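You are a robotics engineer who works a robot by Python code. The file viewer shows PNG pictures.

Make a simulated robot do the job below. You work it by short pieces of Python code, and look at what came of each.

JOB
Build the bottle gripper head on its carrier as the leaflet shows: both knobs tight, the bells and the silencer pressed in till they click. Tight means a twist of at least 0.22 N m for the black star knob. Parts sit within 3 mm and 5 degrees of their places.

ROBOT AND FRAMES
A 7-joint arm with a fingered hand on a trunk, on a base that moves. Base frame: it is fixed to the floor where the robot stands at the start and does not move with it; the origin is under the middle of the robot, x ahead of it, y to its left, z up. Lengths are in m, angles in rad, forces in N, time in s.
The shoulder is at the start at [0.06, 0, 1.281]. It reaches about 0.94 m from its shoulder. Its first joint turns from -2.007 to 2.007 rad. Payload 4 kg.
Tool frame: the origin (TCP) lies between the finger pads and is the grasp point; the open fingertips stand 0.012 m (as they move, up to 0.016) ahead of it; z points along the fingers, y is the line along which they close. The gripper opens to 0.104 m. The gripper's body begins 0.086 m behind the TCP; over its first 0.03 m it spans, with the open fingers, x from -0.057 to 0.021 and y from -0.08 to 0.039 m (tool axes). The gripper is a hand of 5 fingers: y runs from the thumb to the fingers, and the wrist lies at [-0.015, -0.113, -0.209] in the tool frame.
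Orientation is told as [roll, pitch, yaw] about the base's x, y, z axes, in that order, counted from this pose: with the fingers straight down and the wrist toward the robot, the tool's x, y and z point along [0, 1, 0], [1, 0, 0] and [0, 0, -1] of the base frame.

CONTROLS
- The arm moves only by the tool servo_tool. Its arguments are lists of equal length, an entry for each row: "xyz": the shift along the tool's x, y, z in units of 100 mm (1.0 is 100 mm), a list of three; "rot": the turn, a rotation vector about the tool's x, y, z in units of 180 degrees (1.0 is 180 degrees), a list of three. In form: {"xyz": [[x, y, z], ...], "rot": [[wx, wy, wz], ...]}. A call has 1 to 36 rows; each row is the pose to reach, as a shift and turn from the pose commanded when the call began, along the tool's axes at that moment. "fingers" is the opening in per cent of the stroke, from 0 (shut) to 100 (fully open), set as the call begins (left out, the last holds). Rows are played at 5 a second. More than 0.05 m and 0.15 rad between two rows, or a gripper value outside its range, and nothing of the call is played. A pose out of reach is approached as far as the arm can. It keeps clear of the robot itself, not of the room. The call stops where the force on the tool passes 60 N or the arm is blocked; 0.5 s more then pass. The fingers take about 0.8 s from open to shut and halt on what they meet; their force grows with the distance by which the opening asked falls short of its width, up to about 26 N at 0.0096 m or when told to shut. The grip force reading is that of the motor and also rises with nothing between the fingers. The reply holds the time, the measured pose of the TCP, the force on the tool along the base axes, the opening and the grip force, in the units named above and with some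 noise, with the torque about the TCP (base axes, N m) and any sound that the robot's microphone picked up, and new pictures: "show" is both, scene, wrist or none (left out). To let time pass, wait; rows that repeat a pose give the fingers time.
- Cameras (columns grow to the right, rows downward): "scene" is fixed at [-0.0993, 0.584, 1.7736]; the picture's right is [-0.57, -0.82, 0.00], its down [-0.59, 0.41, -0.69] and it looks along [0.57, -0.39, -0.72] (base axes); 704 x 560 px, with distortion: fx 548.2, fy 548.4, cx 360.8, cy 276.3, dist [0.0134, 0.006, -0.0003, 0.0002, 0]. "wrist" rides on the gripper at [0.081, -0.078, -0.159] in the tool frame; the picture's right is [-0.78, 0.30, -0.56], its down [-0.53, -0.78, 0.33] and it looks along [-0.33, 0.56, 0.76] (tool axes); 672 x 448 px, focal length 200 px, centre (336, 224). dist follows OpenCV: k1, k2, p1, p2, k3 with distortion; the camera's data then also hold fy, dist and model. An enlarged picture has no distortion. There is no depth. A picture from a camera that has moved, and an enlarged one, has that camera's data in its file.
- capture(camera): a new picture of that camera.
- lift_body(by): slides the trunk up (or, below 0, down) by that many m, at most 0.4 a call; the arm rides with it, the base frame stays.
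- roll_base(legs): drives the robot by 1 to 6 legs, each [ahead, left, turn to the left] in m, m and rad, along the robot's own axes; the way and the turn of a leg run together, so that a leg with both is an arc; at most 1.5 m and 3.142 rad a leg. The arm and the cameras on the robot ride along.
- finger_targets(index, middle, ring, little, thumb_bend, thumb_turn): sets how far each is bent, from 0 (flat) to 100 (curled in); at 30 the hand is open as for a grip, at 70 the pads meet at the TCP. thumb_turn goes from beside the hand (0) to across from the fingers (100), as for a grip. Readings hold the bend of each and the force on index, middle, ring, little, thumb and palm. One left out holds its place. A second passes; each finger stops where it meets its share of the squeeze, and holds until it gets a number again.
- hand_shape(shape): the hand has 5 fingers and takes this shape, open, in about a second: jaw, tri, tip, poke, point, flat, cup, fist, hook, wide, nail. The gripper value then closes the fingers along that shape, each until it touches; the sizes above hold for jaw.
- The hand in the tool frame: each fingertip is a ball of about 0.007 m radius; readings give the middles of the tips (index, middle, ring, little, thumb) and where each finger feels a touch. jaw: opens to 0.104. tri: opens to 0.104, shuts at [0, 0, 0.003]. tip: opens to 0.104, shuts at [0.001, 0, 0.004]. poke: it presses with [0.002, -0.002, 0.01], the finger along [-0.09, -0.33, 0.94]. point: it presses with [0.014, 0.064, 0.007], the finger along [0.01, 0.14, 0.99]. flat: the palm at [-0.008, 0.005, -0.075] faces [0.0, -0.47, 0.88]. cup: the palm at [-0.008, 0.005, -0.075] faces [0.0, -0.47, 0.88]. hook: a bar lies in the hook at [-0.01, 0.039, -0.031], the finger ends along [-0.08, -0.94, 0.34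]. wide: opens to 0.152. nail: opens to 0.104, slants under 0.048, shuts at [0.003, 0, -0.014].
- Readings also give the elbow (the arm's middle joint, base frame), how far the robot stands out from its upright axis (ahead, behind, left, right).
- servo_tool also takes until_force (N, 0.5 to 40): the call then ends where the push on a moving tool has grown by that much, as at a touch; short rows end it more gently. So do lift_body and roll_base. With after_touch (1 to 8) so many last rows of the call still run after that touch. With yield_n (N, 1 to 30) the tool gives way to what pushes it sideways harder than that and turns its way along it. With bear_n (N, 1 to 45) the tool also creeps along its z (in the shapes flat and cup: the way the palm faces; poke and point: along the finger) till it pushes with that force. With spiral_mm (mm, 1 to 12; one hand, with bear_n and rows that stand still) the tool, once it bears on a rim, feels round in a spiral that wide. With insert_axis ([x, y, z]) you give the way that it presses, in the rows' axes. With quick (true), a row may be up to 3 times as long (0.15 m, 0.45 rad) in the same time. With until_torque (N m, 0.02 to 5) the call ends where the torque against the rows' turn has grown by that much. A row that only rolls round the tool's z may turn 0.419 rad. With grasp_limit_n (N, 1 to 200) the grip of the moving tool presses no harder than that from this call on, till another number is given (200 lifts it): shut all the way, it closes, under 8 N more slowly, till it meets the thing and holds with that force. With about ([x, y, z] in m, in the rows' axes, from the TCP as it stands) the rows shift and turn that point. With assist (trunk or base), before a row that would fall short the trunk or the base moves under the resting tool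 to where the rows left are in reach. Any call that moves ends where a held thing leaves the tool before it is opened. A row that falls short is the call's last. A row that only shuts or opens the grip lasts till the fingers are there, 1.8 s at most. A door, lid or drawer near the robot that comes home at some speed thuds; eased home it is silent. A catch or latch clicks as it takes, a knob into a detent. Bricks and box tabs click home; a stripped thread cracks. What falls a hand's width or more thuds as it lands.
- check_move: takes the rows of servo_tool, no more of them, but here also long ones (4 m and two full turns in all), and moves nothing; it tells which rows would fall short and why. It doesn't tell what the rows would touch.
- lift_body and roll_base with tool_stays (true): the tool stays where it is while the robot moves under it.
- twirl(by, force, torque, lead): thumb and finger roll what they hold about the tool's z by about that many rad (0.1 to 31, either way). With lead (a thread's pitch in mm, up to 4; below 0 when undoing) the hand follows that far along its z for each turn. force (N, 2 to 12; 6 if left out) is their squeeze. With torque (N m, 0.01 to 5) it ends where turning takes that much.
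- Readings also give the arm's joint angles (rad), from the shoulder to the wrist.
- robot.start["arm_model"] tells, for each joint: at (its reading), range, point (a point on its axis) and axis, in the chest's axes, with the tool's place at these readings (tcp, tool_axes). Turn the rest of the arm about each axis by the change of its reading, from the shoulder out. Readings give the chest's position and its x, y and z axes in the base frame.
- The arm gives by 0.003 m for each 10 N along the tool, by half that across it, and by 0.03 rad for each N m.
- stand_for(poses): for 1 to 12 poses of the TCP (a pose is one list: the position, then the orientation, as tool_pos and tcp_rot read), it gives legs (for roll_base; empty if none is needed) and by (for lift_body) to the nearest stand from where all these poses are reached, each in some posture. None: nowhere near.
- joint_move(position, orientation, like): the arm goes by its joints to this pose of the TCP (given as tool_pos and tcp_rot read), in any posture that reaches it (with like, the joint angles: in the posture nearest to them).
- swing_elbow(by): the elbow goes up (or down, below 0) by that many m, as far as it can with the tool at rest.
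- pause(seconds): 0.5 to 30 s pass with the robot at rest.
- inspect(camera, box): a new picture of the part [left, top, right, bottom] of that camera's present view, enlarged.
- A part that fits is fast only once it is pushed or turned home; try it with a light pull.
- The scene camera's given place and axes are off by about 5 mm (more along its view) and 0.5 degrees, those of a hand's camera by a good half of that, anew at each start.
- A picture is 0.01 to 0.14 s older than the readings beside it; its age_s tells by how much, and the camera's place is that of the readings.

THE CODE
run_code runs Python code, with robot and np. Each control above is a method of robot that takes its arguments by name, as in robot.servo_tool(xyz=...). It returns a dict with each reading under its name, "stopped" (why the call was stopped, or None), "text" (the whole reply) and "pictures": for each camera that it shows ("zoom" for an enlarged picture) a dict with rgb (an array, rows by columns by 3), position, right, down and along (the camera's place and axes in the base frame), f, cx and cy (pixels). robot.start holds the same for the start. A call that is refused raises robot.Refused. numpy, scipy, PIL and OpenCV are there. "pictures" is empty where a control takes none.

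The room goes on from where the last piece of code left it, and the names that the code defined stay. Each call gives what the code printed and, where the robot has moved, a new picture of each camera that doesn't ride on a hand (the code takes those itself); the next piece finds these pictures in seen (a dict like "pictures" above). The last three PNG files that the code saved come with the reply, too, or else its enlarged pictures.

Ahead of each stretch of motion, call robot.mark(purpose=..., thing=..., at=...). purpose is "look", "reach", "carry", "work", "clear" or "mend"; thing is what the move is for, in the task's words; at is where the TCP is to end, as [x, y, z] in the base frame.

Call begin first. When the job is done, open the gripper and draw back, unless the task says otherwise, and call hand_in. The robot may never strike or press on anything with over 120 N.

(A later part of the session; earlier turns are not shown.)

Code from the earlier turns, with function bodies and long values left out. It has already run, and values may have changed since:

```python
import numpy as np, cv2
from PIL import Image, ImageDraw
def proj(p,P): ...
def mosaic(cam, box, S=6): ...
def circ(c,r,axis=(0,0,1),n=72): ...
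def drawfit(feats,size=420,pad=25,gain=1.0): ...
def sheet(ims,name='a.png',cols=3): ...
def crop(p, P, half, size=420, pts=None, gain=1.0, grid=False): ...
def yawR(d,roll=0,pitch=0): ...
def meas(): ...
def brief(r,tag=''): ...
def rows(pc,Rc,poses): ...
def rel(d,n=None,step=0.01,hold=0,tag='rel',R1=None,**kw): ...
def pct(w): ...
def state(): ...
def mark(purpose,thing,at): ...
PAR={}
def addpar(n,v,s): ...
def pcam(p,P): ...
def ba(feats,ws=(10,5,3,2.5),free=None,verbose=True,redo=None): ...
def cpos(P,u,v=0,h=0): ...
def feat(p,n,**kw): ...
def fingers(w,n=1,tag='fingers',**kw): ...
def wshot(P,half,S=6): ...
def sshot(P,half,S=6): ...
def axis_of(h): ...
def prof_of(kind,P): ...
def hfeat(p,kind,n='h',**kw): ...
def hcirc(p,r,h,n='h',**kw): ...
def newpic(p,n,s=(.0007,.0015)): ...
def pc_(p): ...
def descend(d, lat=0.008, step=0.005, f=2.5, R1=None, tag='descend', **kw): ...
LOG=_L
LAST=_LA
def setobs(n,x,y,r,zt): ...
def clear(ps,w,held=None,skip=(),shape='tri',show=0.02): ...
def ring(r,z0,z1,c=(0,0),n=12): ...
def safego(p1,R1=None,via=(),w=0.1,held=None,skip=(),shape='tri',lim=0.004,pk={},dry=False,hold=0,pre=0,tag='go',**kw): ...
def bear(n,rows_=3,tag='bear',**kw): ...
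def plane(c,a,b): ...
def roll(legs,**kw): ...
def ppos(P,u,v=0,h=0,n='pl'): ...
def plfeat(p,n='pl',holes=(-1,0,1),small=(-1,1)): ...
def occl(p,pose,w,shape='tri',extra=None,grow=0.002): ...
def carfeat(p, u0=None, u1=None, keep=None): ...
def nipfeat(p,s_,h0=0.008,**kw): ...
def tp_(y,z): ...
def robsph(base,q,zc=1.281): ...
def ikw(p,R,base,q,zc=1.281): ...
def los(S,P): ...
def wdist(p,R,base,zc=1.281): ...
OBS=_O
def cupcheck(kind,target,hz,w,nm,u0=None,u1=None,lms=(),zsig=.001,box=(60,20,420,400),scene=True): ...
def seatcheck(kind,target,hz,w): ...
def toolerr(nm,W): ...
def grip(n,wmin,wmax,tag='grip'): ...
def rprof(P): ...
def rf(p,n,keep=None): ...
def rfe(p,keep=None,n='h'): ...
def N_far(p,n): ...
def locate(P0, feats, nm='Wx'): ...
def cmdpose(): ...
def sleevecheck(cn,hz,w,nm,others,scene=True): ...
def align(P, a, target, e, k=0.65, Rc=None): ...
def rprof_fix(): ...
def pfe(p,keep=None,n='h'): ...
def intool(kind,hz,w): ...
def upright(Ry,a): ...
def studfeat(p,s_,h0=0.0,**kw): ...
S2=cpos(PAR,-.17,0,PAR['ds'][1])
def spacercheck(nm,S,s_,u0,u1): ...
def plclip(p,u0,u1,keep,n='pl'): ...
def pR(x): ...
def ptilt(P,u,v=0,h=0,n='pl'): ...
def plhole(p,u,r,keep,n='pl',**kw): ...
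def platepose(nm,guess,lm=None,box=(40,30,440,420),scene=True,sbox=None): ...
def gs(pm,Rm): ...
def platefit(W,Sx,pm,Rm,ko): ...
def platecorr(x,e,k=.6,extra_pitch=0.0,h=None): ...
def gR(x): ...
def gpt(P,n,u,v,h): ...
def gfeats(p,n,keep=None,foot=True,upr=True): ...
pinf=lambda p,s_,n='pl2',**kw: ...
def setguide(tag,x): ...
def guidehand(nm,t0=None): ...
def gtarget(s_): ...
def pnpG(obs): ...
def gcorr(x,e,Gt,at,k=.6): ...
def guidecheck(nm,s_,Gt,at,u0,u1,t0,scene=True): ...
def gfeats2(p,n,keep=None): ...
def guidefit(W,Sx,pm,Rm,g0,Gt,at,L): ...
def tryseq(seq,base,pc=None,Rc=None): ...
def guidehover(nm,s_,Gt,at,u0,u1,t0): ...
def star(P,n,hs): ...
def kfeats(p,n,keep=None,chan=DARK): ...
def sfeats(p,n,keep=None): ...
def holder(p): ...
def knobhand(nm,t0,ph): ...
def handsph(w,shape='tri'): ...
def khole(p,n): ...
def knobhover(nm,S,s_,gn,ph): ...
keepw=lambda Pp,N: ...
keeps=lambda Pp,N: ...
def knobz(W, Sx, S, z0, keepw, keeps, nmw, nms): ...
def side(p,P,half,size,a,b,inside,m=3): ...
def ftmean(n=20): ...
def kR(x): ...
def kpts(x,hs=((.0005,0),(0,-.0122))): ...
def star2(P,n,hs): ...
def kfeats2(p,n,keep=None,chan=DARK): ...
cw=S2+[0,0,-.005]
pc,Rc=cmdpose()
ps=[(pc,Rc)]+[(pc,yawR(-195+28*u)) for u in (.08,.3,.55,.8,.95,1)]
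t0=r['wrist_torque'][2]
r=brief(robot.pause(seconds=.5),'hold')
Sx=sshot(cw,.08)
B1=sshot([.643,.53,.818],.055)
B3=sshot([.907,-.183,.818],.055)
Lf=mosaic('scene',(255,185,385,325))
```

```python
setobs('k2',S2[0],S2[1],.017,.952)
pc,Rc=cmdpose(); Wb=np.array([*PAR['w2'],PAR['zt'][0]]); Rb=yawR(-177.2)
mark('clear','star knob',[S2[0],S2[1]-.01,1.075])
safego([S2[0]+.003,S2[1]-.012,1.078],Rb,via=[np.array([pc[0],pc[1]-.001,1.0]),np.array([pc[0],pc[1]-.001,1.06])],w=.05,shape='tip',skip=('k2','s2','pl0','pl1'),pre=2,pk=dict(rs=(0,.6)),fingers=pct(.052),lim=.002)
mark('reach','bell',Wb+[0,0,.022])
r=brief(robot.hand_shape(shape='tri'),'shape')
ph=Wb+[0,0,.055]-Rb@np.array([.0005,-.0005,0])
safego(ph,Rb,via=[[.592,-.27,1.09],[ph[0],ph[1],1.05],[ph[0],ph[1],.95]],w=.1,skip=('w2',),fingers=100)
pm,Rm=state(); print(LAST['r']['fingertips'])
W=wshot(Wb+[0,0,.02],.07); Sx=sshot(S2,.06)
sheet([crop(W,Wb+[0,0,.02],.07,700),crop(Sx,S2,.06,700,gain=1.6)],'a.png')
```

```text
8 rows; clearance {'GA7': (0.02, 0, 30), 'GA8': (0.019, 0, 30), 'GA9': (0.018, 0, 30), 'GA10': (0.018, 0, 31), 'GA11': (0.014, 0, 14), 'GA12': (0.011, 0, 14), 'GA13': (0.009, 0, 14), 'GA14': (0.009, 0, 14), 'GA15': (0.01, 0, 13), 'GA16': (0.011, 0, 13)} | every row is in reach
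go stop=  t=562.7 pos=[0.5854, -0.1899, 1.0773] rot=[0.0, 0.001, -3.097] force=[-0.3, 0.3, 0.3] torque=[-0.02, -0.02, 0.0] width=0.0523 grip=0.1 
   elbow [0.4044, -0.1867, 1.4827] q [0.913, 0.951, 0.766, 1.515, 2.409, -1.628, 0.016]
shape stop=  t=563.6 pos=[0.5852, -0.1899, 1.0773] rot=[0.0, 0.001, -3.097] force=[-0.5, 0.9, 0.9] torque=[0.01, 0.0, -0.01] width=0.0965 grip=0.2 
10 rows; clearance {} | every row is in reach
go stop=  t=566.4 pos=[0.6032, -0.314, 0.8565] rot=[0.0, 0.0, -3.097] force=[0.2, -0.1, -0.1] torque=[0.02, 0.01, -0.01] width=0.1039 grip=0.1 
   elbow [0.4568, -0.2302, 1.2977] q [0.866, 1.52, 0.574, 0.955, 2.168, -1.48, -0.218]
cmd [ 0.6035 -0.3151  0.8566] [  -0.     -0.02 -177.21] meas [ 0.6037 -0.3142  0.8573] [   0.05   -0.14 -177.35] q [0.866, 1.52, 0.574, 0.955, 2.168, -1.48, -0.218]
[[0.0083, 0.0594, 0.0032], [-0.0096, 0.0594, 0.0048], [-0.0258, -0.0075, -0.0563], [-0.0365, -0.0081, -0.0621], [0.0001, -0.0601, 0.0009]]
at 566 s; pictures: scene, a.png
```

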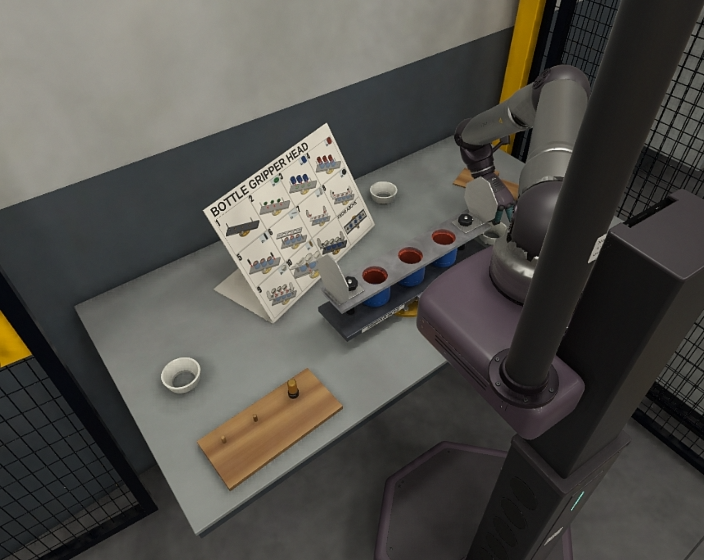

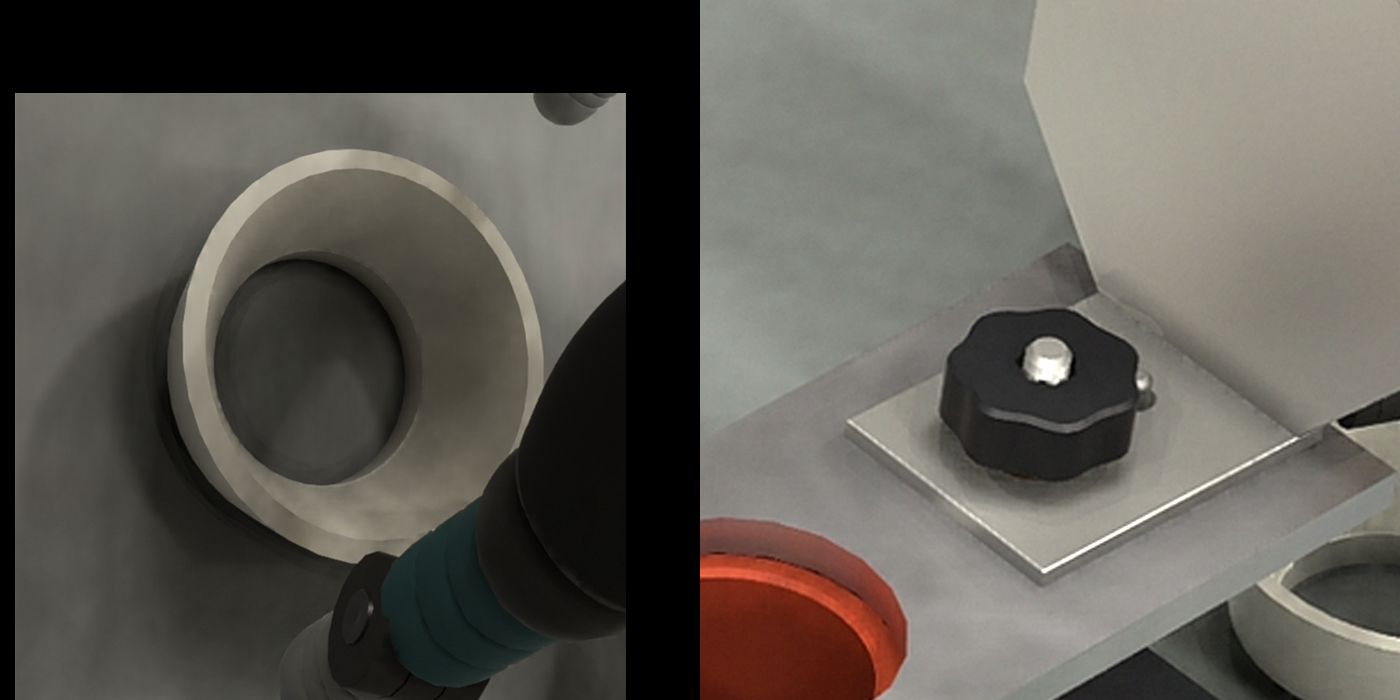

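```python
addpar('dB',[.035,.0237,.007,.033,.007],[.001,.001,.002,.001,.0005])
def bfeats(p,keep,n='h'):
    ax=lambda P:axis_of(P[n]); C=lambda P,r,h:circ(P[n][:3]+ax(P)*h,r,ax(P))
    def up_(Pp,N):
        uv=proj(pcam(p,PAR),[PAR[n][:3],PAR[n][:3]+ax(PAR)*.02]); d=uv[1]-uv[0]; return N@(d/np.linalg.norm(d))
    k=(lambda Pp,N:np.ones(len(Pp),bool)) if keep is None else keep
    return [dict(p=p,nm='out',dep=[n,'dB'],f=lambda P:np.vstack([C(P,P['dw'][0],P['dw'][1]),C(P,P['dB'][3],P['dB'][4])]),chan=None,thr=2,step=4,keep=k),
            dict(p=p,nm='in',dep=[n,'dB'],f=lambda P:C(P,P['dB'][0],P['dw'][1]),chan=None,thr=1.5,step=4,keep=k),
            dict(p=p,nm='bot',dep=[n,'dB'],f=lambda P:C(P,P['dB'][1],0),chan=None,thr=2,step=4,keep=lambda Pp,N:k(Pp,N)&(up_(Pp,N)>.25)),
            dict(p=p,nm='top',dep=[n,'dB'],f=lambda P:C(P,P['dB'][1],P['dB'][2]),chan=None,thr=2,step=4,keep=lambda Pp,N:k(Pp,N)&(up_(Pp,N)<-.1)&(up_(Pp,N)>-.85))]
W=newpic(W,'W41'); ko=occl(W,(pm,Rm),.104,'tri',grow=0)
addpar('h',[*Wb,0,0],[.01,.01,.0006,.002,.002]); H=bfeats(W,ko)
ba(H[:1],ws=(12,8,4),free=['h']); ba(H,ws=(6,4,3),free=['h','dB'])
t=Rm.T@(PAR['h'][:3]-pm); pc,Rc=LOG[-1][3:5]; print('in tool',t,'by cmd',Rc.T@(Wb-pc))
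sheet(drawfit(H,800,30,1.3),'a.png')
```

```text
h [ 0.605  -0.3153  0.8024  0.001  -0.    ] +- [0.09 0.07 0.14 1.8  1.71]
W41/out 258/303:0.23
h [ 0.6048 -0.3151  0.8022  0.004  -0.0022] +- [0.07 0.06 0.14 1.04 1.05]
dB [0.035  0.0241 0.0083 0.0331 0.0071] +- [0.04 0.03 0.21 0.15 0.43]
W41/out 259/303:0.27; W41/in 265/281:0.29; W41/bot 82/82:0.15; W41/top 52/54:0.22
in tool [ 0.0009 -0.0012  0.0552] by cmd [ 0.0006 -0.0007  0.0549]
at 566 s; pictures: a.png
```

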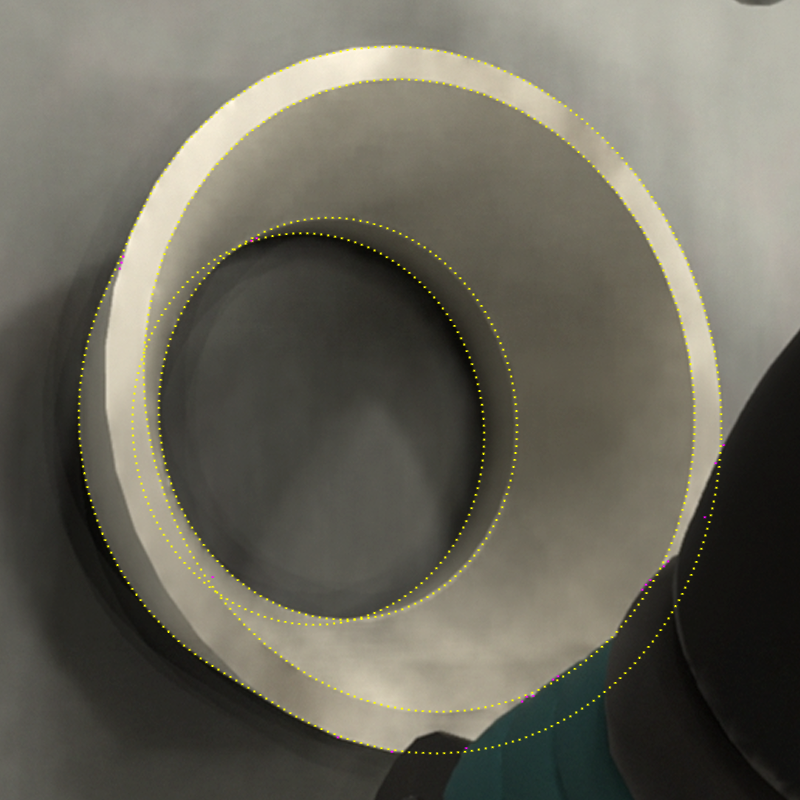

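```python
d=Rc@np.array([t[0]-.0003,t[1]+.0006,0]); d[2]=-(t[2]-.022)
r=descend(d,step=.009,f=4,fingers=pct(.094))
assert not r['stopped']
r=grip(10,.06,.085)
def heldbell(nm,P0=None,a0=(0,0),sp=.003):
    pm,Rm=state(); P0=pm+Rm@tB if P0 is None else P0
    W=newpic(wshot(P0+[0,0,.015],.07),nm); ko=occl(W,(pm,Rm),.074,'tri',grow=0)
    addpar('h',[*P0,*a0],[sp,sp,sp,.05,.05]); H=bfeats(W,ko); ba(H[:1],ws=(14,8,4),free=['h'],verbose=False); ba(H,ws=(8,5,3),free=['h'])
    t=Rm.T@(PAR['h'][:3]-pm); a=Rm.T@axis_of(PAR['h']); print('in tool',t,a); return t,a,H,W
tB=np.array([.0003,-.0006,.022]); tB,aB,H,W=heldbell('W42')
sheet(drawfit(H,800,60,1.3),'a.png')
```

```text
descend stop=  t=568.4 pos=[0.6038, -0.3158, 0.823] rot=[0.0, 0.0, -3.097] force=[-0.1, -0.2, -0.3] torque=[-0.01, 0.03, -0.01] width=0.096 grip=0.1 
grip stop=  t=569.9 pos=[0.6038, -0.3158, 0.8226] rot=[0.0, 0.0, -3.097] force=[0.6, 0.8, -0.1] torque=[0.0, -0.01, -0.01] width=0.0793 grip=9.5 {'mean force': [-0.06, -0.05, 0.02]}
   tips [[0.0094, 0.0563, 0.004], [-0.0084, 0.0369, 0.0042], [-0.0253, -0.0068, -0.0544], [-0.0365, -0.0081, -0.0621], [0.0003, -0.048, 0.0029]] [0.0, 1.2, 0.1, 0.0, 1.2, 0.0]
   touch [None, [-0.0084, 0.0306, 0.0031], None, None, [0.0009, -0.0416, -0.0099]]
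cmd [ 0.604  -0.3158  0.8234] [  -0.02   -0.01 -177.22] meas [ 0.6044 -0.315   0.8225] [  -0.01    0.   -177.39] q [0.846, 1.602, 0.564, 0.873, 2.154, -1.461, -0.234]
h [ 0.6075 -0.3148  0.8007  0.0016 -0.0037] +- [0.05 0.04 0.09 0.91 0.91]
W42/out 178/209:0.30; W42/in 169/196:0.35; W42/bot 92/92:0.20; W42/top 53/56:0.32
in tool [-0.0001 -0.0031  0.0218] [ 0.0036 -0.0015 -1.    ]
at 570 s; pictures: scene, a.png
```

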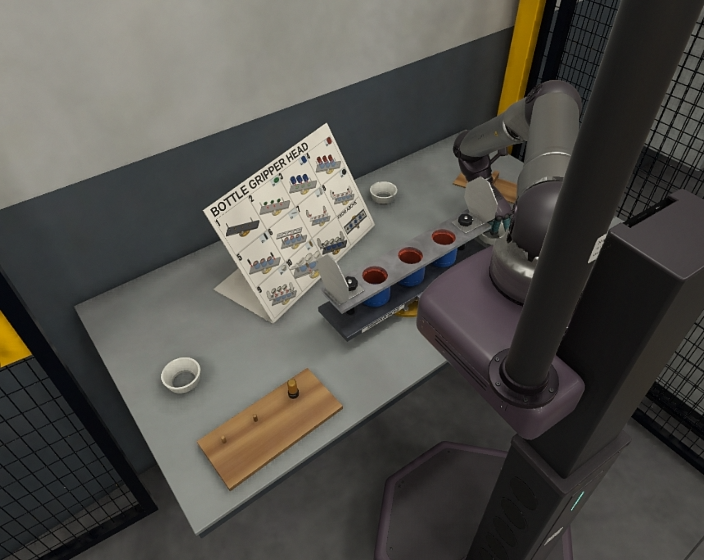

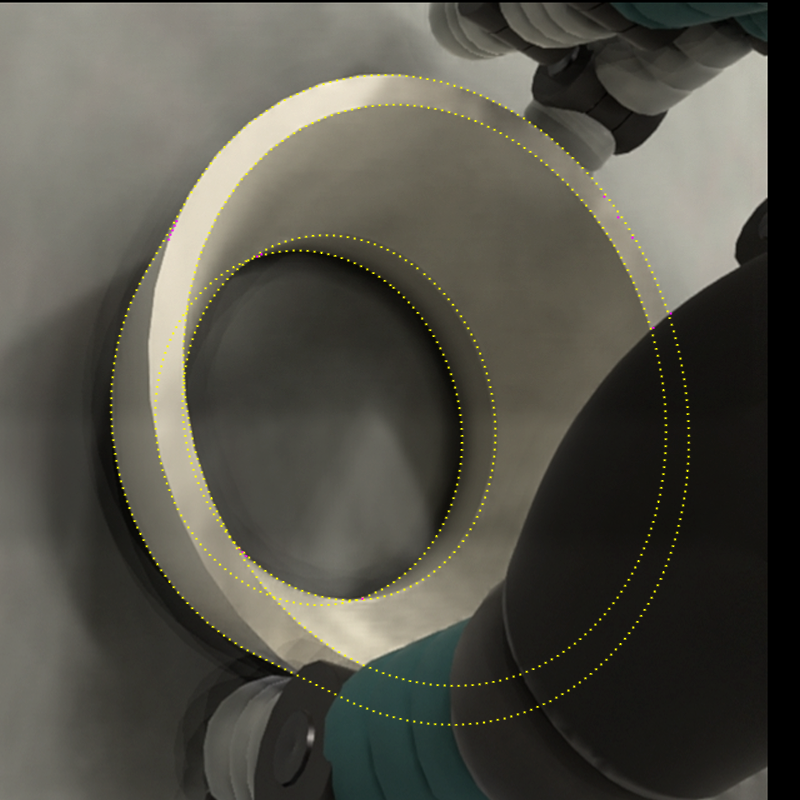

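```python
r=fingers(0,n=3,grasp_limit_n=10); print(r['touch'],r['bend'])
tB,aB,H,W=heldbell('W43')
sheet(drawfit(H,800,100,1.3),'a.png')
```

```text
fingers stop=  t=570.8 pos=[0.6038, -0.3158, 0.8225] rot=[0.0, 0.0, -3.097] force=[0.0, 0.3, 0.5] torque=[-0.02, 0.02, -0.01] width=0.0759 grip=9.9 {'mean force': [0.11, 0.21, -0.23]}
   tips [[0.0071, 0.0471, 0.0059], [-0.0082, 0.0384, 0.0042], [-0.0255, -0.0068, -0.0627], [-0.036, -0.0068, -0.0676], [0.0015, -0.042, 0.0036]] [0.1, 7.2, 0.1, 0.1, 6.8, 0.0]
[None, [-0.0083, 0.0358, 0.0031], None, None, [0.0004, -0.0381, -0.0066]] [37.0, 45.0, 100.0, 100.0, 42.0, 99.0]
cmd [ 0.604  -0.3157  0.8234] [  -0.01   -0.   -177.22] meas [ 0.6045 -0.315   0.8224] [  -0.01    0.01 -177.39] q [0.846, 1.602, 0.564, 0.871, 2.154, -1.461, -0.234]
h [ 0.6031 -0.312   0.7942  0.06   -0.0487] +- [0.07 0.07 0.14 1.52 1.5 ]
W43/out 62/209:1.26; W43/in 21/199:1.47; W43/bot 39/87:1.08; W43/top 11/56:1.63
in tool [-0.003   0.0013  0.0282] [ 0.0511 -0.0577 -0.997 ]
at 571 s; pictures: scene, a.png
```

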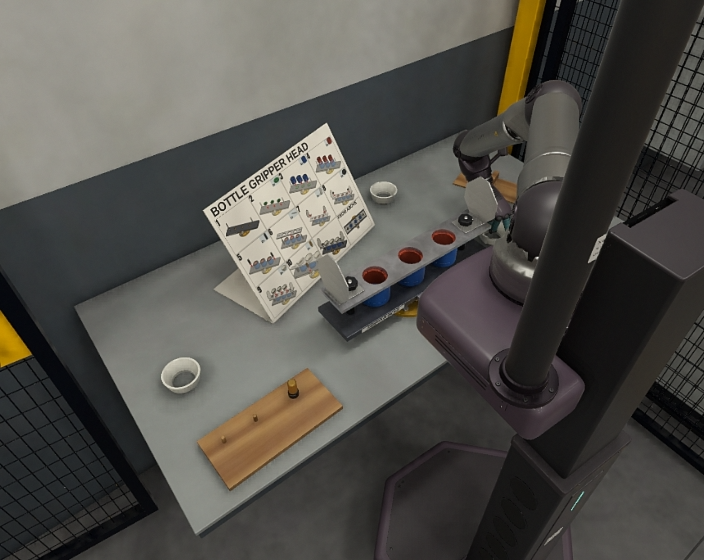

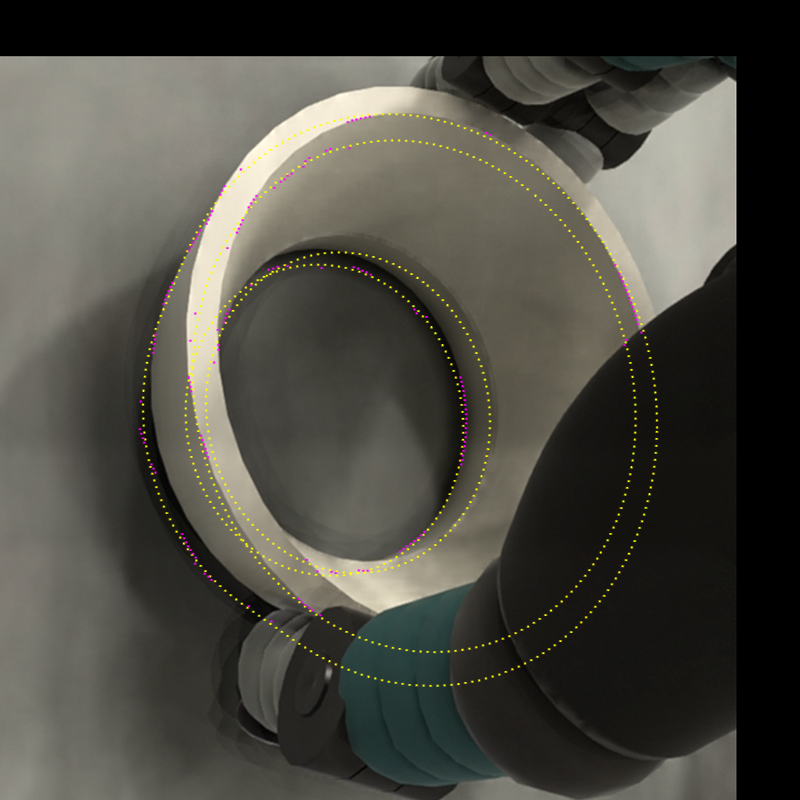

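```python
r=brief(robot.pause(seconds=.5),'wait'); print(r['fingertips'],r['finger forces'],r['touch'],r['bend'])
def heldbell(nm,P0=None,a0=(0,0),sp=.003,w=.074):
    pm,Rm=state(); P0=pm+Rm@tB if P0 is None else P0
    W=newpic(wshot(P0+[0,0,.015],.085),nm); ko=occl(W,(pm,Rm),w,'tri',grow=0); best=[]
    for dx,dy in ((0,0),(0,.003),(0,-.003),(.003,0),(-.003,0),(0,.006)):
        addpar('h',[*(P0+Rm@[dx,dy,0]),*a0],[sp,sp,sp,.05,.05]); H=bfeats(W,ko); ba(H,ws=(12,8,5,3),free=['h'],verbose=False)
        best.append((sum((abs(f['d'])<1.2).sum() for f in H),PAR['h'].copy()))
        if best[-1][0]>0.8*sum(f['n'] for f in H): break
    PAR['h'][:]=max(best,key=lambda b:b[0])[1]; ba(H,ws=(4,3),free=['h'])
    t=Rm.T@(PAR['h'][:3]-pm); a=Rm.T@axis_of(PAR['h']); print('in tool',t,a); return t,a,H,W
tB=np.array([0,.001,.021]); tB,aB,H,W=heldbell('W44')
sheet(drawfit(H,900,200,1.3),'a.png')
```

```text
wait stop=  t=571.3 pos=[0.6038, -0.3158, 0.8225] rot=[0.0, 0.0, -3.097] force=[-0.9, -0.4, 0.1] torque=[0.0, 0.01, 0.01] width=0.0759 grip=9.2 {'mean force': [0.05, -0.01, -0.11]}
[[0.0071, 0.0471, 0.0059], [-0.0082, 0.0384, 0.0042], [-0.0263, -0.0057, -0.0645], [-0.0366, -0.006, -0.0708], [0.0015, -0.042, 0.0036]] [0.0, 7.2, 0.0, 0.1, 6.8, 0.0] [None, [-0.0078, 0.035, 0.0018], None, None, [0.0008, -0.0387, -0.0071]] [37.0, 45.0, 100.0, 100.0, 42.0, 99.0]
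cmd [ 0.604  -0.3157  0.8234] [  -0.01   -0.   -177.22] meas [ 0.6045 -0.315   0.8224] [  -0.01    0.01 -177.39] q [0.846, 1.602, 0.564, 0.871, 2.154, -1.461, -0.234]
h [ 0.604  -0.3151  0.8009 -0.0074 -0.0069] +- [0.05 0.05 0.09 0.89 0.93]
W44/out 186/225:0.32; W44/in 178/204:0.43; W44/bot 90/90:0.21; W44/top 52/54:0.37
in tool [0.     0.0005 0.0215] [ 0.0064  0.0075 -1.    ]
at 571 s; pictures: scene, a.png
```

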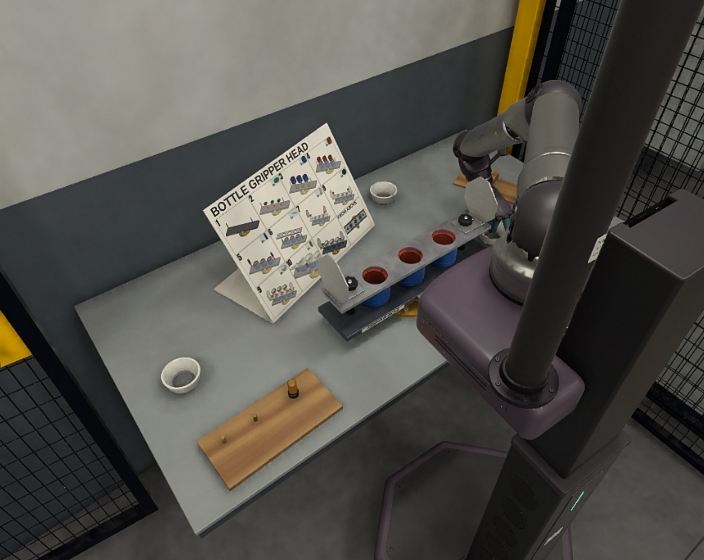

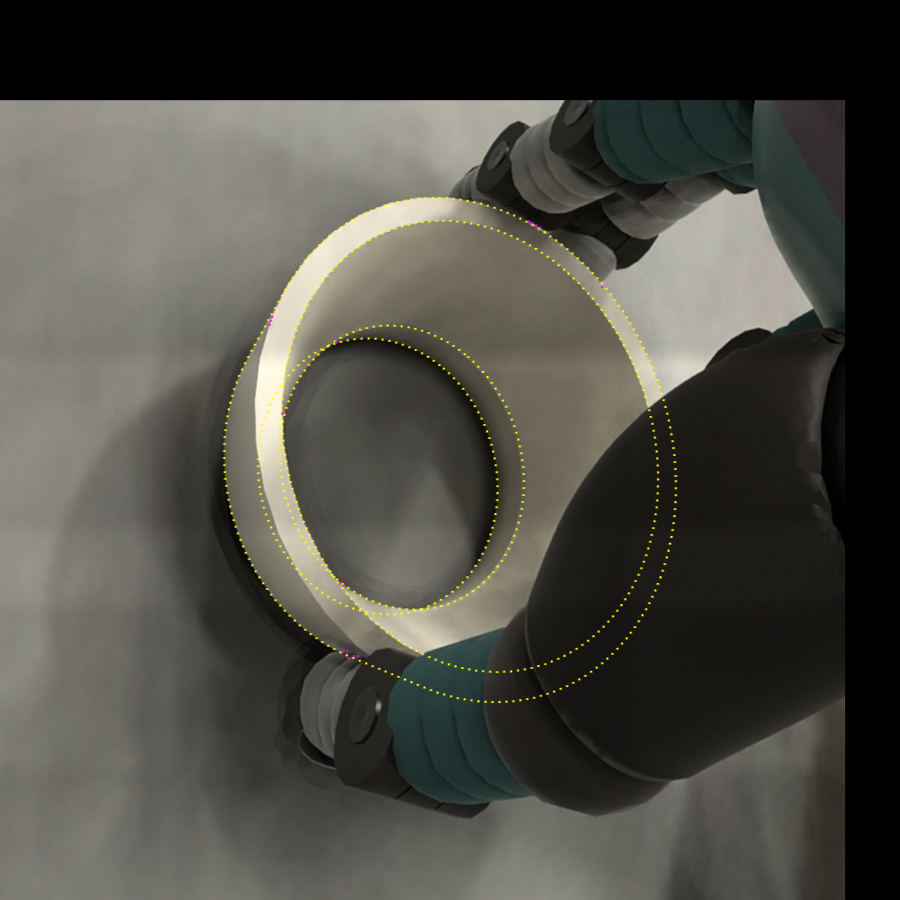

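```python
pc,Rc=cmdpose(); mark('mend','bell',pc)
r=fingers(.088,n=1,tag='ease')
r=fingers(0,n=2,grasp_limit_n=10); print(r['touch'],r['bend'])
```

```text
ease stop=  t=572.8 pos=[0.6037, -0.3158, 0.8227] rot=[0.0, 0.0, -3.097] force=[0.3, 0.8, -0.1] torque=[-0.02, 0.03, -0.03] width=0.093 grip=0.0 {'mean force': [-0.19, 0.14, -0.14]}
   tips [[0.0076, 0.0482, 0.0062], [-0.0087, 0.0511, 0.0039], [-0.025, -0.0072, -0.0559], [-0.0365, -0.0069, -0.063], [0.0, -0.0524, 0.0036]] [0.2, 0.1, 0.1, 0.0, 0.0, 0.0]
fingers stop=  t=574.3 pos=[0.6038, -0.3158, 0.8225] rot=[0.0, 0.0, -3.097] force=[0.1, 0.8, 0.7] torque=[-0.01, -0.01, 0.04] width=0.0741 grip=9.8 {'mean force': [-0.02, 0.11, 0.19]}
   tips [[0.0082, 0.0515, 0.005], [-0.0083, 0.0408, 0.0037], [-0.0249, -0.0073, -0.0587], [-0.036, -0.0085, -0.0644], [0.0007, -0.0393, 0.0028]] [1.1, 6.0, 0.0, 0.0, 6.9, 0.1]
[[0.0076, 0.0396, -0.0093], [-0.0079, 0.0374, 0.0035], None, None, [0.0005, -0.0345, -0.0023]] [35.0, 44.0, 97.0, 98.0, 45.0, 99.0]
at 574 s; pictures: scene
```

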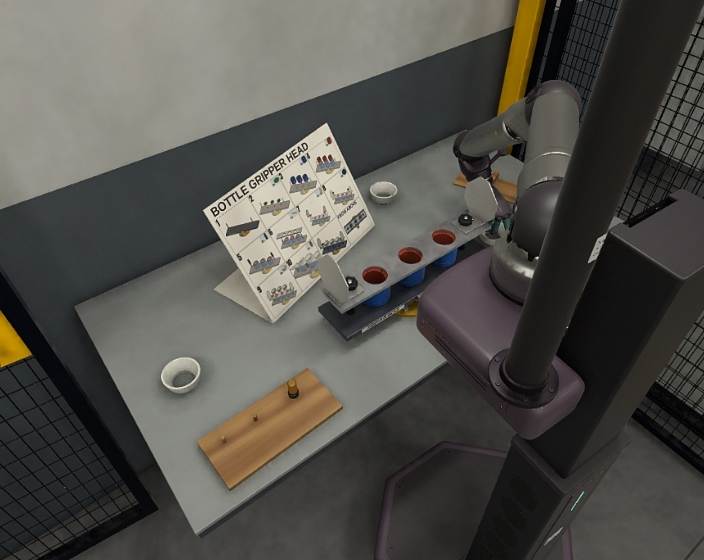

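```python
def hole(i): return ptilt(PAR,{'R':-1,'M':0,'L':1}[i]*PAR['dpl'][4],0,0,'pl2')
print(hole('L'),hole('M'),hole('R'))
HB=np.vstack([ring(.039,-.011,-.003,n=18),ring(.034,.006,.015,n=16),ring(.028,.014,.023,n=14)])
tB=np.array([0,.003,.021]); tB,aB,H,W=heldbell('W45')
mark('carry','bell',hole('R')+[0,0,.015])
pc,Rc=cmdpose(); r=rel([0,0,.04],n=4,tag='lift'); print(r['fingertips'],r['finger forces'],r['touch'])
tB,aB,H,W=heldbell('W46')
sheet(drawfit(H,900,200,1.3),'a.png')
```

```text
[0.57   0.0935 0.9288] [ 0.5751 -0.0084  0.9289] [ 0.5803 -0.1102  0.929 ]
cmd [ 0.604  -0.3158  0.8234] [  -0.02   -0.   -177.21] meas [ 0.6045 -0.315   0.8224] [  -0.01    0.01 -177.39] q [0.846, 1.604, 0.564, 0.871, 2.154, -1.461, -0.234]
h [ 0.6021 -0.3146  0.8011 -0.0119 -0.012 ] +- [0.05 0.05 0.09 0.89 0.94]
W45/out 184/226:0.30; W45/in 177/204:0.44; W45/bot 89/89:0.20; W45/top 46/51:0.41
in tool [-0.0005  0.0024  0.0213] [ 0.0113  0.0122 -0.9999]
lift stop=  t=575.7 pos=[0.6036, -0.3157, 0.8627] rot=[0.0, 0.001, -3.097] force=[0.2, -0.5, -0.9] torque=[0.02, 0.0, 0.01] width=0.0709 grip=9.5 
[[0.0083, 0.0487, 0.0055], [-0.0083, 0.0408, 0.0037], [-0.0254, -0.0044, -0.0655], [-0.037, -0.006, -0.0709], [0.0007, -0.0393, 0.0028]] [0.4, 7.6, 0.1, 0.0, 8.0, 0.1] [[0.0073, 0.0406, -0.0094], [-0.0075, 0.0366, 0.0033], None, None, [-0.0006, -0.0341, -0.0003]]
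cmd [ 0.604  -0.3157  0.8634] [  -0.01   -0.   -177.21] meas [ 0.6046 -0.3143  0.8635] [  -0.1     0.03 -177.35] q [0.871, 1.508, 0.581, 0.962, 2.164, -1.489, -0.218]
h [ 0.6026 -0.314   0.8427 -0.0148 -0.0072] +- [0.05 0.05 0.1  0.85 0.93]
W46/out 167/225:0.38; W46/in 172/203:0.38; W46/bot 91/91:0.23; W46/top 42/52:0.37
in tool [-0.0003  0.002   0.0208] [ 0.0047  0.0145 -0.9999]
at 576 s; pictures: scene, a.png
```

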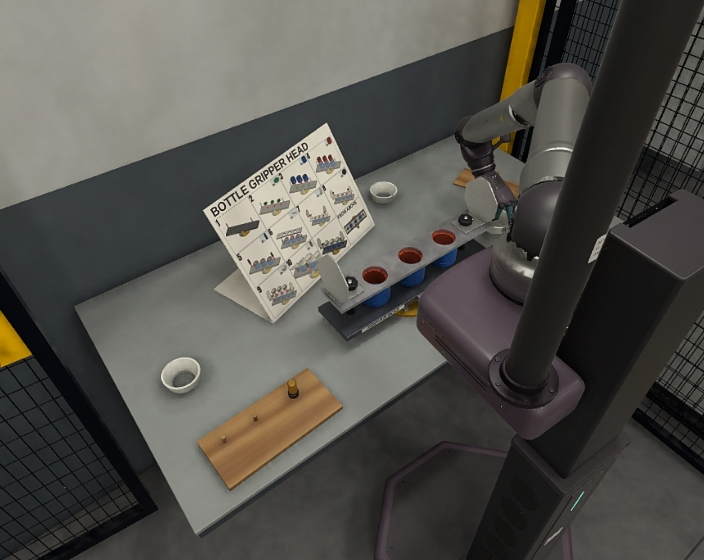

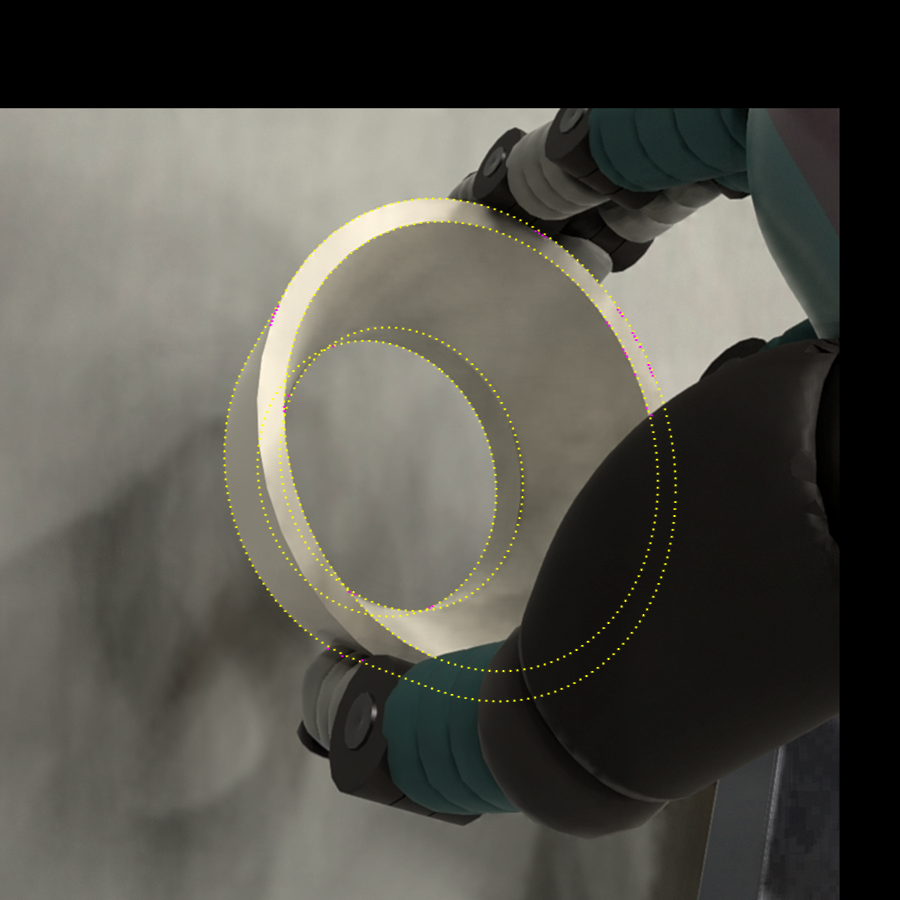

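```python
OBS.pop('w2',None)
Hh=hole('R'); R1=upright(Rb,aB); p1=Hh+[0,0,.006]-R1@tB; pc,Rc=cmdpose()
via=[pc+[0,0,.12],[.602,-.305,1.105],[.59,-.21,1.115],[p1[0],p1[1]-.01,1.10],[p1[0],p1[1],1.02]]
safego(p1,R1,via=via,w=.078,held=HB,skip=tuple('pl%d'%i for i in range(10)),pk=dict(acc=.013))
r=LAST['r']; print(r['fingertips'],r['finger forces'],r['touch'])
tB,aB,H,W=heldbell('W47'); pm,Rm=meas()
Sx=sshot(Hh+[0,0,.02],.07)
sheet([crop(W,Hh+[0,0,.02],.09,800,gain=1.2),crop(Sx,Hh+[0,0,.02],.065,800,gain=1.3)],'a.png')
```

```text
16 rows; clearance {'k2': (0.015, 15, 37)} | every row is in reach
go stop=  t=579.3 pos=[0.583, -0.1097, 0.9562] rot=[0.004, -0.012, -3.094] force=[0.4, -0.5, -0.7] torque=[0.01, 0.02, -0.03] width=0.071 grip=10.3 
   elbow [0.4678, -0.1809, 1.4135] q [0.74, 1.171, 0.686, 1.574, 2.361, -1.408, 0.239]
[[0.0083, 0.0487, 0.0055], [-0.0083, 0.0408, 0.0037], [-0.0254, -0.0044, -0.0655], [-0.037, -0.006, -0.0709], [0.0007, -0.0393, 0.0028]] [0.5, 7.8, 0.0, 0.0, 8.3, 0.1] [[0.0068, 0.0412, -0.0091], [-0.0075, 0.0363, 0.0027], None, None, [0.0007, -0.0335, -0.0003]]
cmd [ 0.5826 -0.1105  0.9558] [   0.28   -0.85 -177.21] meas [ 0.5835 -0.1095  0.9566] [   0.17   -0.77 -177.31] q [0.74, 1.171, 0.686, 1.574, 2.361, -1.408, 0.239]
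h [ 0.5811 -0.109   0.9357 -0.0015 -0.0125] +- [0.06 0.05 0.1  0.95 0.98]
W47/out 176/225:0.37; W47/in 159/204:0.56; W47/bot 86/88:0.34; W47/top 50/52:0.27
in tool [-0.0007  0.0021  0.0209] [ 0.0153  0.0154 -0.9998]
at 579 s; pictures: scene, a.png
```

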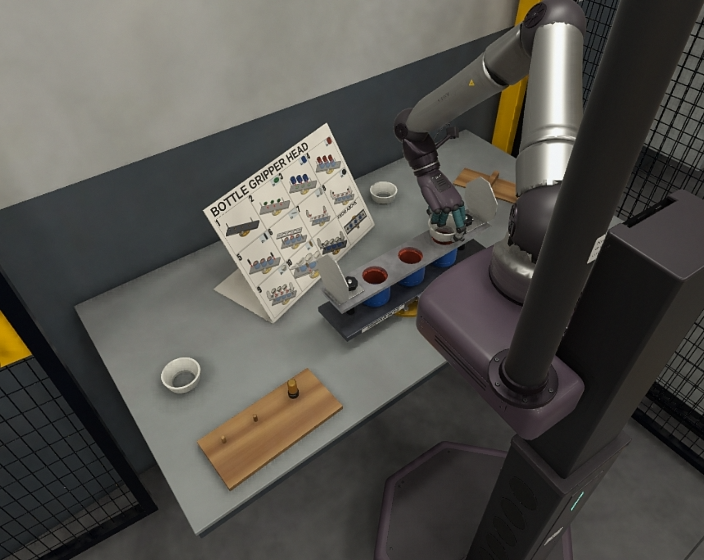

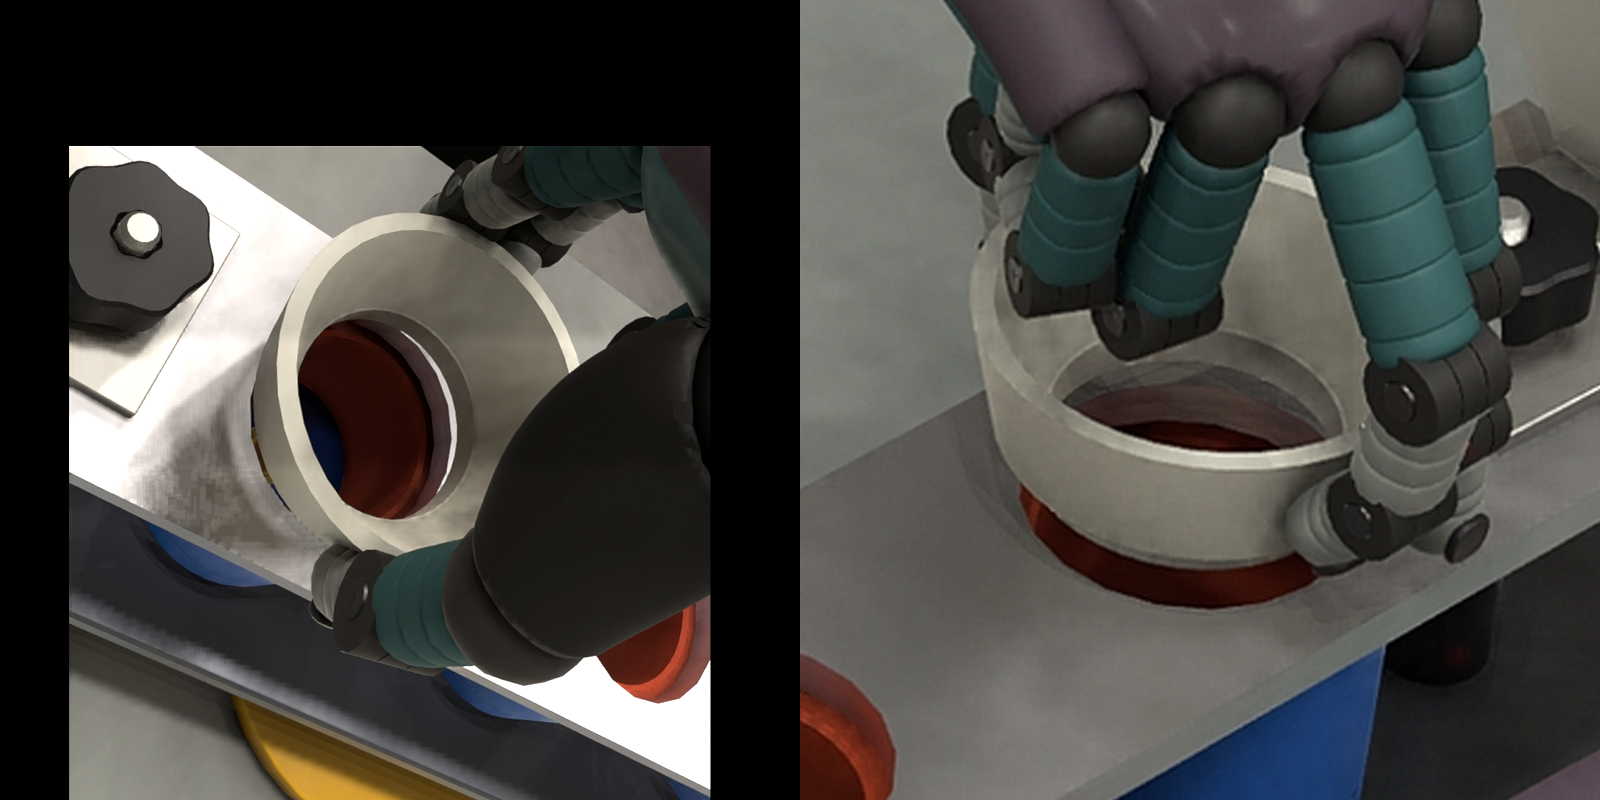

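```python
def inpoly(p,P3):
    def k(Pp,N):
        uv=proj(pcam(p,PAR),P3() if callable(P3) else P3); hull=cv2.convexHull(uv.astype(np.float32))
        return np.array([cv2.pointPolygonTest(hull,(float(a),float(b)),True) for a,b in Pp]) if len(Pp) else np.zeros(0)
    return k
def bellring(r,h,n='h'): return lambda: circ(PAR[n][:3]+axis_of(PAR[n])*h,r,axis_of(PAR[n]))
def seeok(p,ko,m=4):
    body=inpoly(p,lambda:np.vstack([bellring(.039,.032)(),bellring(.033,.007)(),bellring(.0275,0)()])); b0=inpoly(p,bellring(.024,0)); b1=inpoly(p,bellring(.024,.008)); b2=inpoly(p,bellring(.035,.032))
    return lambda Pp,N: ko(Pp,N)&((body(Pp,N)<-m)|((b0(Pp,N)>m)&(b1(Pp,N)>m)&(b2(Pp,N)>m)))
def bellhover(W,Sx,u,extra=()):
    pm,Rm=meas(); nm=W['id']; ko=occl(W,(pm,Rm),.078,'tri',grow=.002); ks=occl(Sx,(pm,Rm),.078,'tri',grow=.003)
    addpar('h',PAR['h'],[.003,.003,.003,.05,.05]); H=bfeats(W,occl(W,(pm,Rm),.074,'tri',grow=0))
    L=[plhole(W,u,PAR['dpl'][3],seeok(W,ko),'pl2')]+[f(W,seeok(W,ko)) for f in extra]
    LS=[plhole(Sx,u,PAR['dpl'][3],seeok(Sx,ks,2),'pl2')]; HS=bfeats(Sx,ks)[:1]
    ba(H+L,ws=(12,8,5,3),free=['h',nm]); x=PAR['h'].copy(); Hh=ptilt(PAR,u,0,0,'pl2'); print('wrist: bell-hole',x[:3]-Hh,'tilt',x[3:],'lag',toolerr(nm,W))
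    ba(H+L+LS+HS,ws=(6,4,3),free=['h',nm,Sx['id']]); x=PAR['h'].copy(); e=toolerr(nm,W); print('both: bell-hole',x[:3]-Hh,'tilt',x[3:],'lag',e)
    sheet(drawfit(H+L+HS+LS,800,30,1.2),'a.png'); return x,e
Sx=newpic(Sx,'S47',s=(.0005,.0003))
x,e=bellhover(W,Sx,-PAR['dpl'][4],extra=[lambda p,k:plhole(p,0,PAR['dpl'][3],k,'pl2'),lambda p,k:gfeats2(p,'GA',k)[0]])
```

```text
h [ 0.5802 -0.1091  0.9347 -0.0006 -0.0103] +- [0.11 0.07 0.19 1.61 1.58]
W47 [-0.0002 -0.0003  0.0012 -0.0005  0.0002  0.0042] +- [0.29 0.25 0.17 1.22 1.26 1.01]
W47/out 176/225:0.37; W47/in 168/204:0.55; W47/bot 88/91:0.37; W47/top 49/51:0.28; W47/hole-0.10 87/107:0.51; W47/hole0.00 0/0:-1.00; W47/foot 86/278:0.66
wrist: bell-hole [-0.      0.0012  0.0057] tilt [-0.0006 -0.0103] lag [ 0.0001  0.0009 -0.0002]
h [ 0.5805 -0.1094  0.9354 -0.0019 -0.0091] +- [0.06 0.05 0.09 1.53 1.43]
W47 [ 0.0001 -0.0006  0.0008 -0.0009 -0.001   0.0036] +- [0.27 0.25 0.12 1.18 1.22 0.89]
S47 [-0.0005 -0.0002 -0.      0.0001 -0.0002 -0.0001] +- [0.31 0.31 0.49 0.24 0.24 0.3 ]
W47/out 158/226:0.36; W47/in 143/205:0.43; W47/bot 87/90:0.27; W47/top 50/52:0.29; W47/hole-0.10 91/109:0.46; W47/hole0.00 0/0:-1.00; W47/foot 78/276:0.82; S47/hole-0.10 63/66:0.40; S47/out 36/48:0.49
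both: bell-hole [0.0002 0.0009 0.0064] tilt [-0.0019 -0.0091] lag [0.0002 0.0007 0.0003]
at 579 s; pictures: a.png
```

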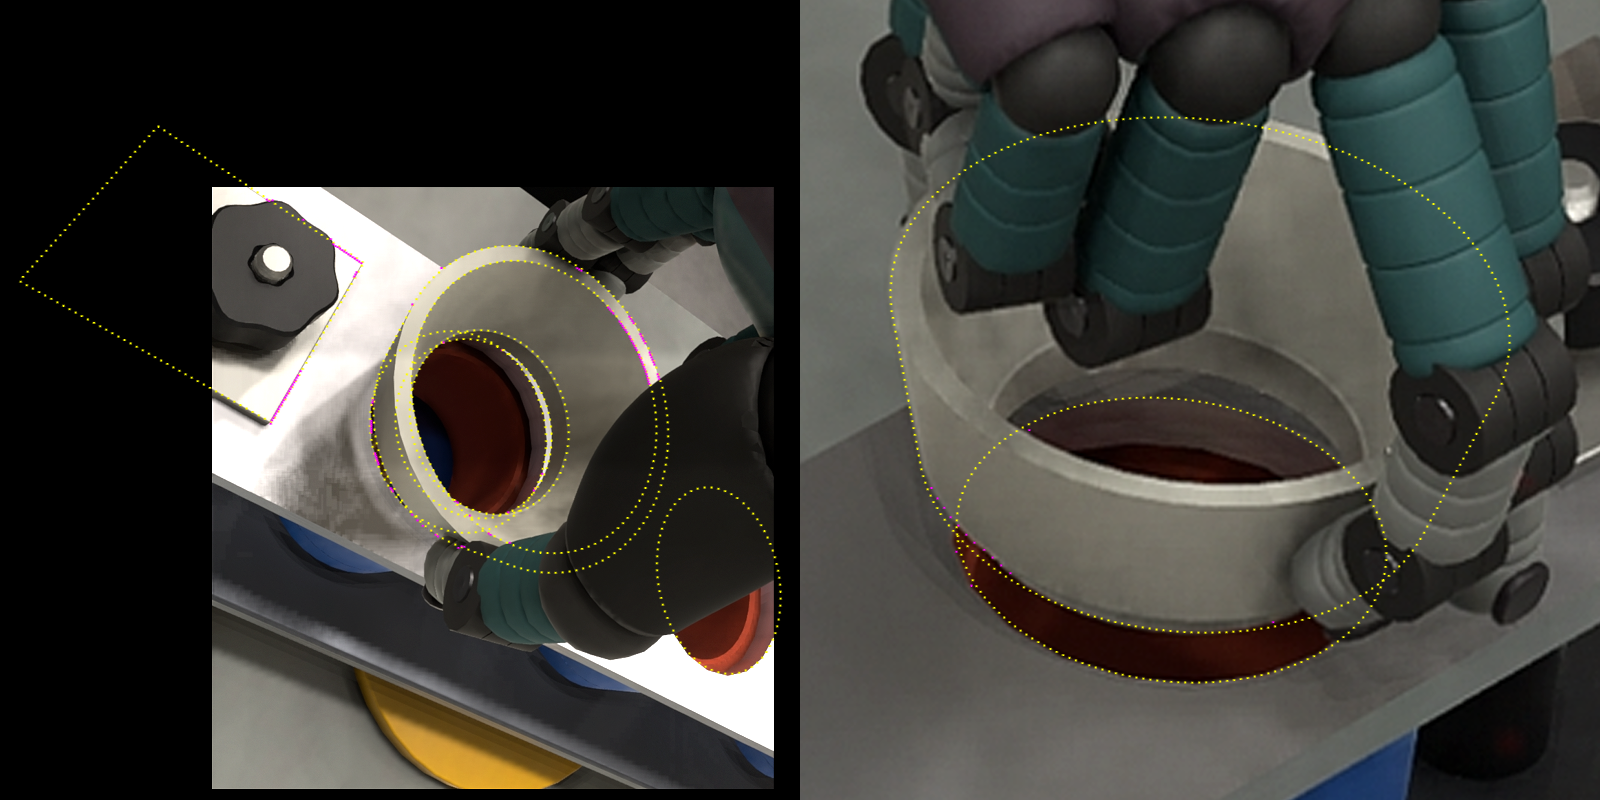

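```python
d,R1=align(x[:3],axis_of(x),Hh,e,k=.5); print(d); d[2]=-.015
r=descend(d,lat=.004,step=.002,f=3,R1=R1); print(r['text'][-300:])
tB,aB,H,W=heldbell('W48'); print('bottom z over plate',PAR['h'][2]-Hh[2])
Sx=sshot(Hh+[0,0,.02],.07)
sheet([crop(W,Hh+[0,0,.01],.07,800,gain=1.2),crop(Sx,Hh+[0,0,.02],.065,800,gain=1.3)],'a.png')
```

```text
[-0.     -0.0003 -0.0063]
descend stop= stopped in row 9: the force on the tool changed by as much as was asked; the commanded pos t=581.9 pos=[0.5828, -0.1103, 0.9434] rot=[0.011, -0.019, -3.095] force=[-0.9, -0.6, 0.9] torque=[0.0, 0.02, 0.01] width=0.0746 grip=10.5 
589, 0.276, 0.276, 0.296]
chest position: [0.1745, 0.0379, 1.2793]
chest axes: [[1.0, -0.0048, -0.0015], [0.0048, 1.0, 0.0003], [0.0015, -0.0004, 1.0]]
stopped in row 9: the force on the tool changed by as much as was asked; the commanded pose now lies on the row's line, as far along as the tool got
cmd [ 0.5824 -0.1107  0.9424] [   0.8    -0.98 -177.22] meas [ 0.5829 -0.1095  0.9438] [   0.57   -1.29 -177.33] q [0.726, 1.201, 0.67, 1.559, 2.347, -1.398, 0.248]
h [ 0.5807 -0.109   0.9223  0.0047 -0.0036] +- [0.05 0.05 0.09 0.9  0.93]
W48/out 161/223:0.33; W48/in 160/203:0.35; W48/bot 90/90:0.11; W48/top 50/51:0.27
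in tool [-0.0008  0.0018  0.0215] [ 0.0138  0.0179 -0.9997]
bottom z over plate -0.006620469767834258
at 582 s; pictures: scene, a.png
```

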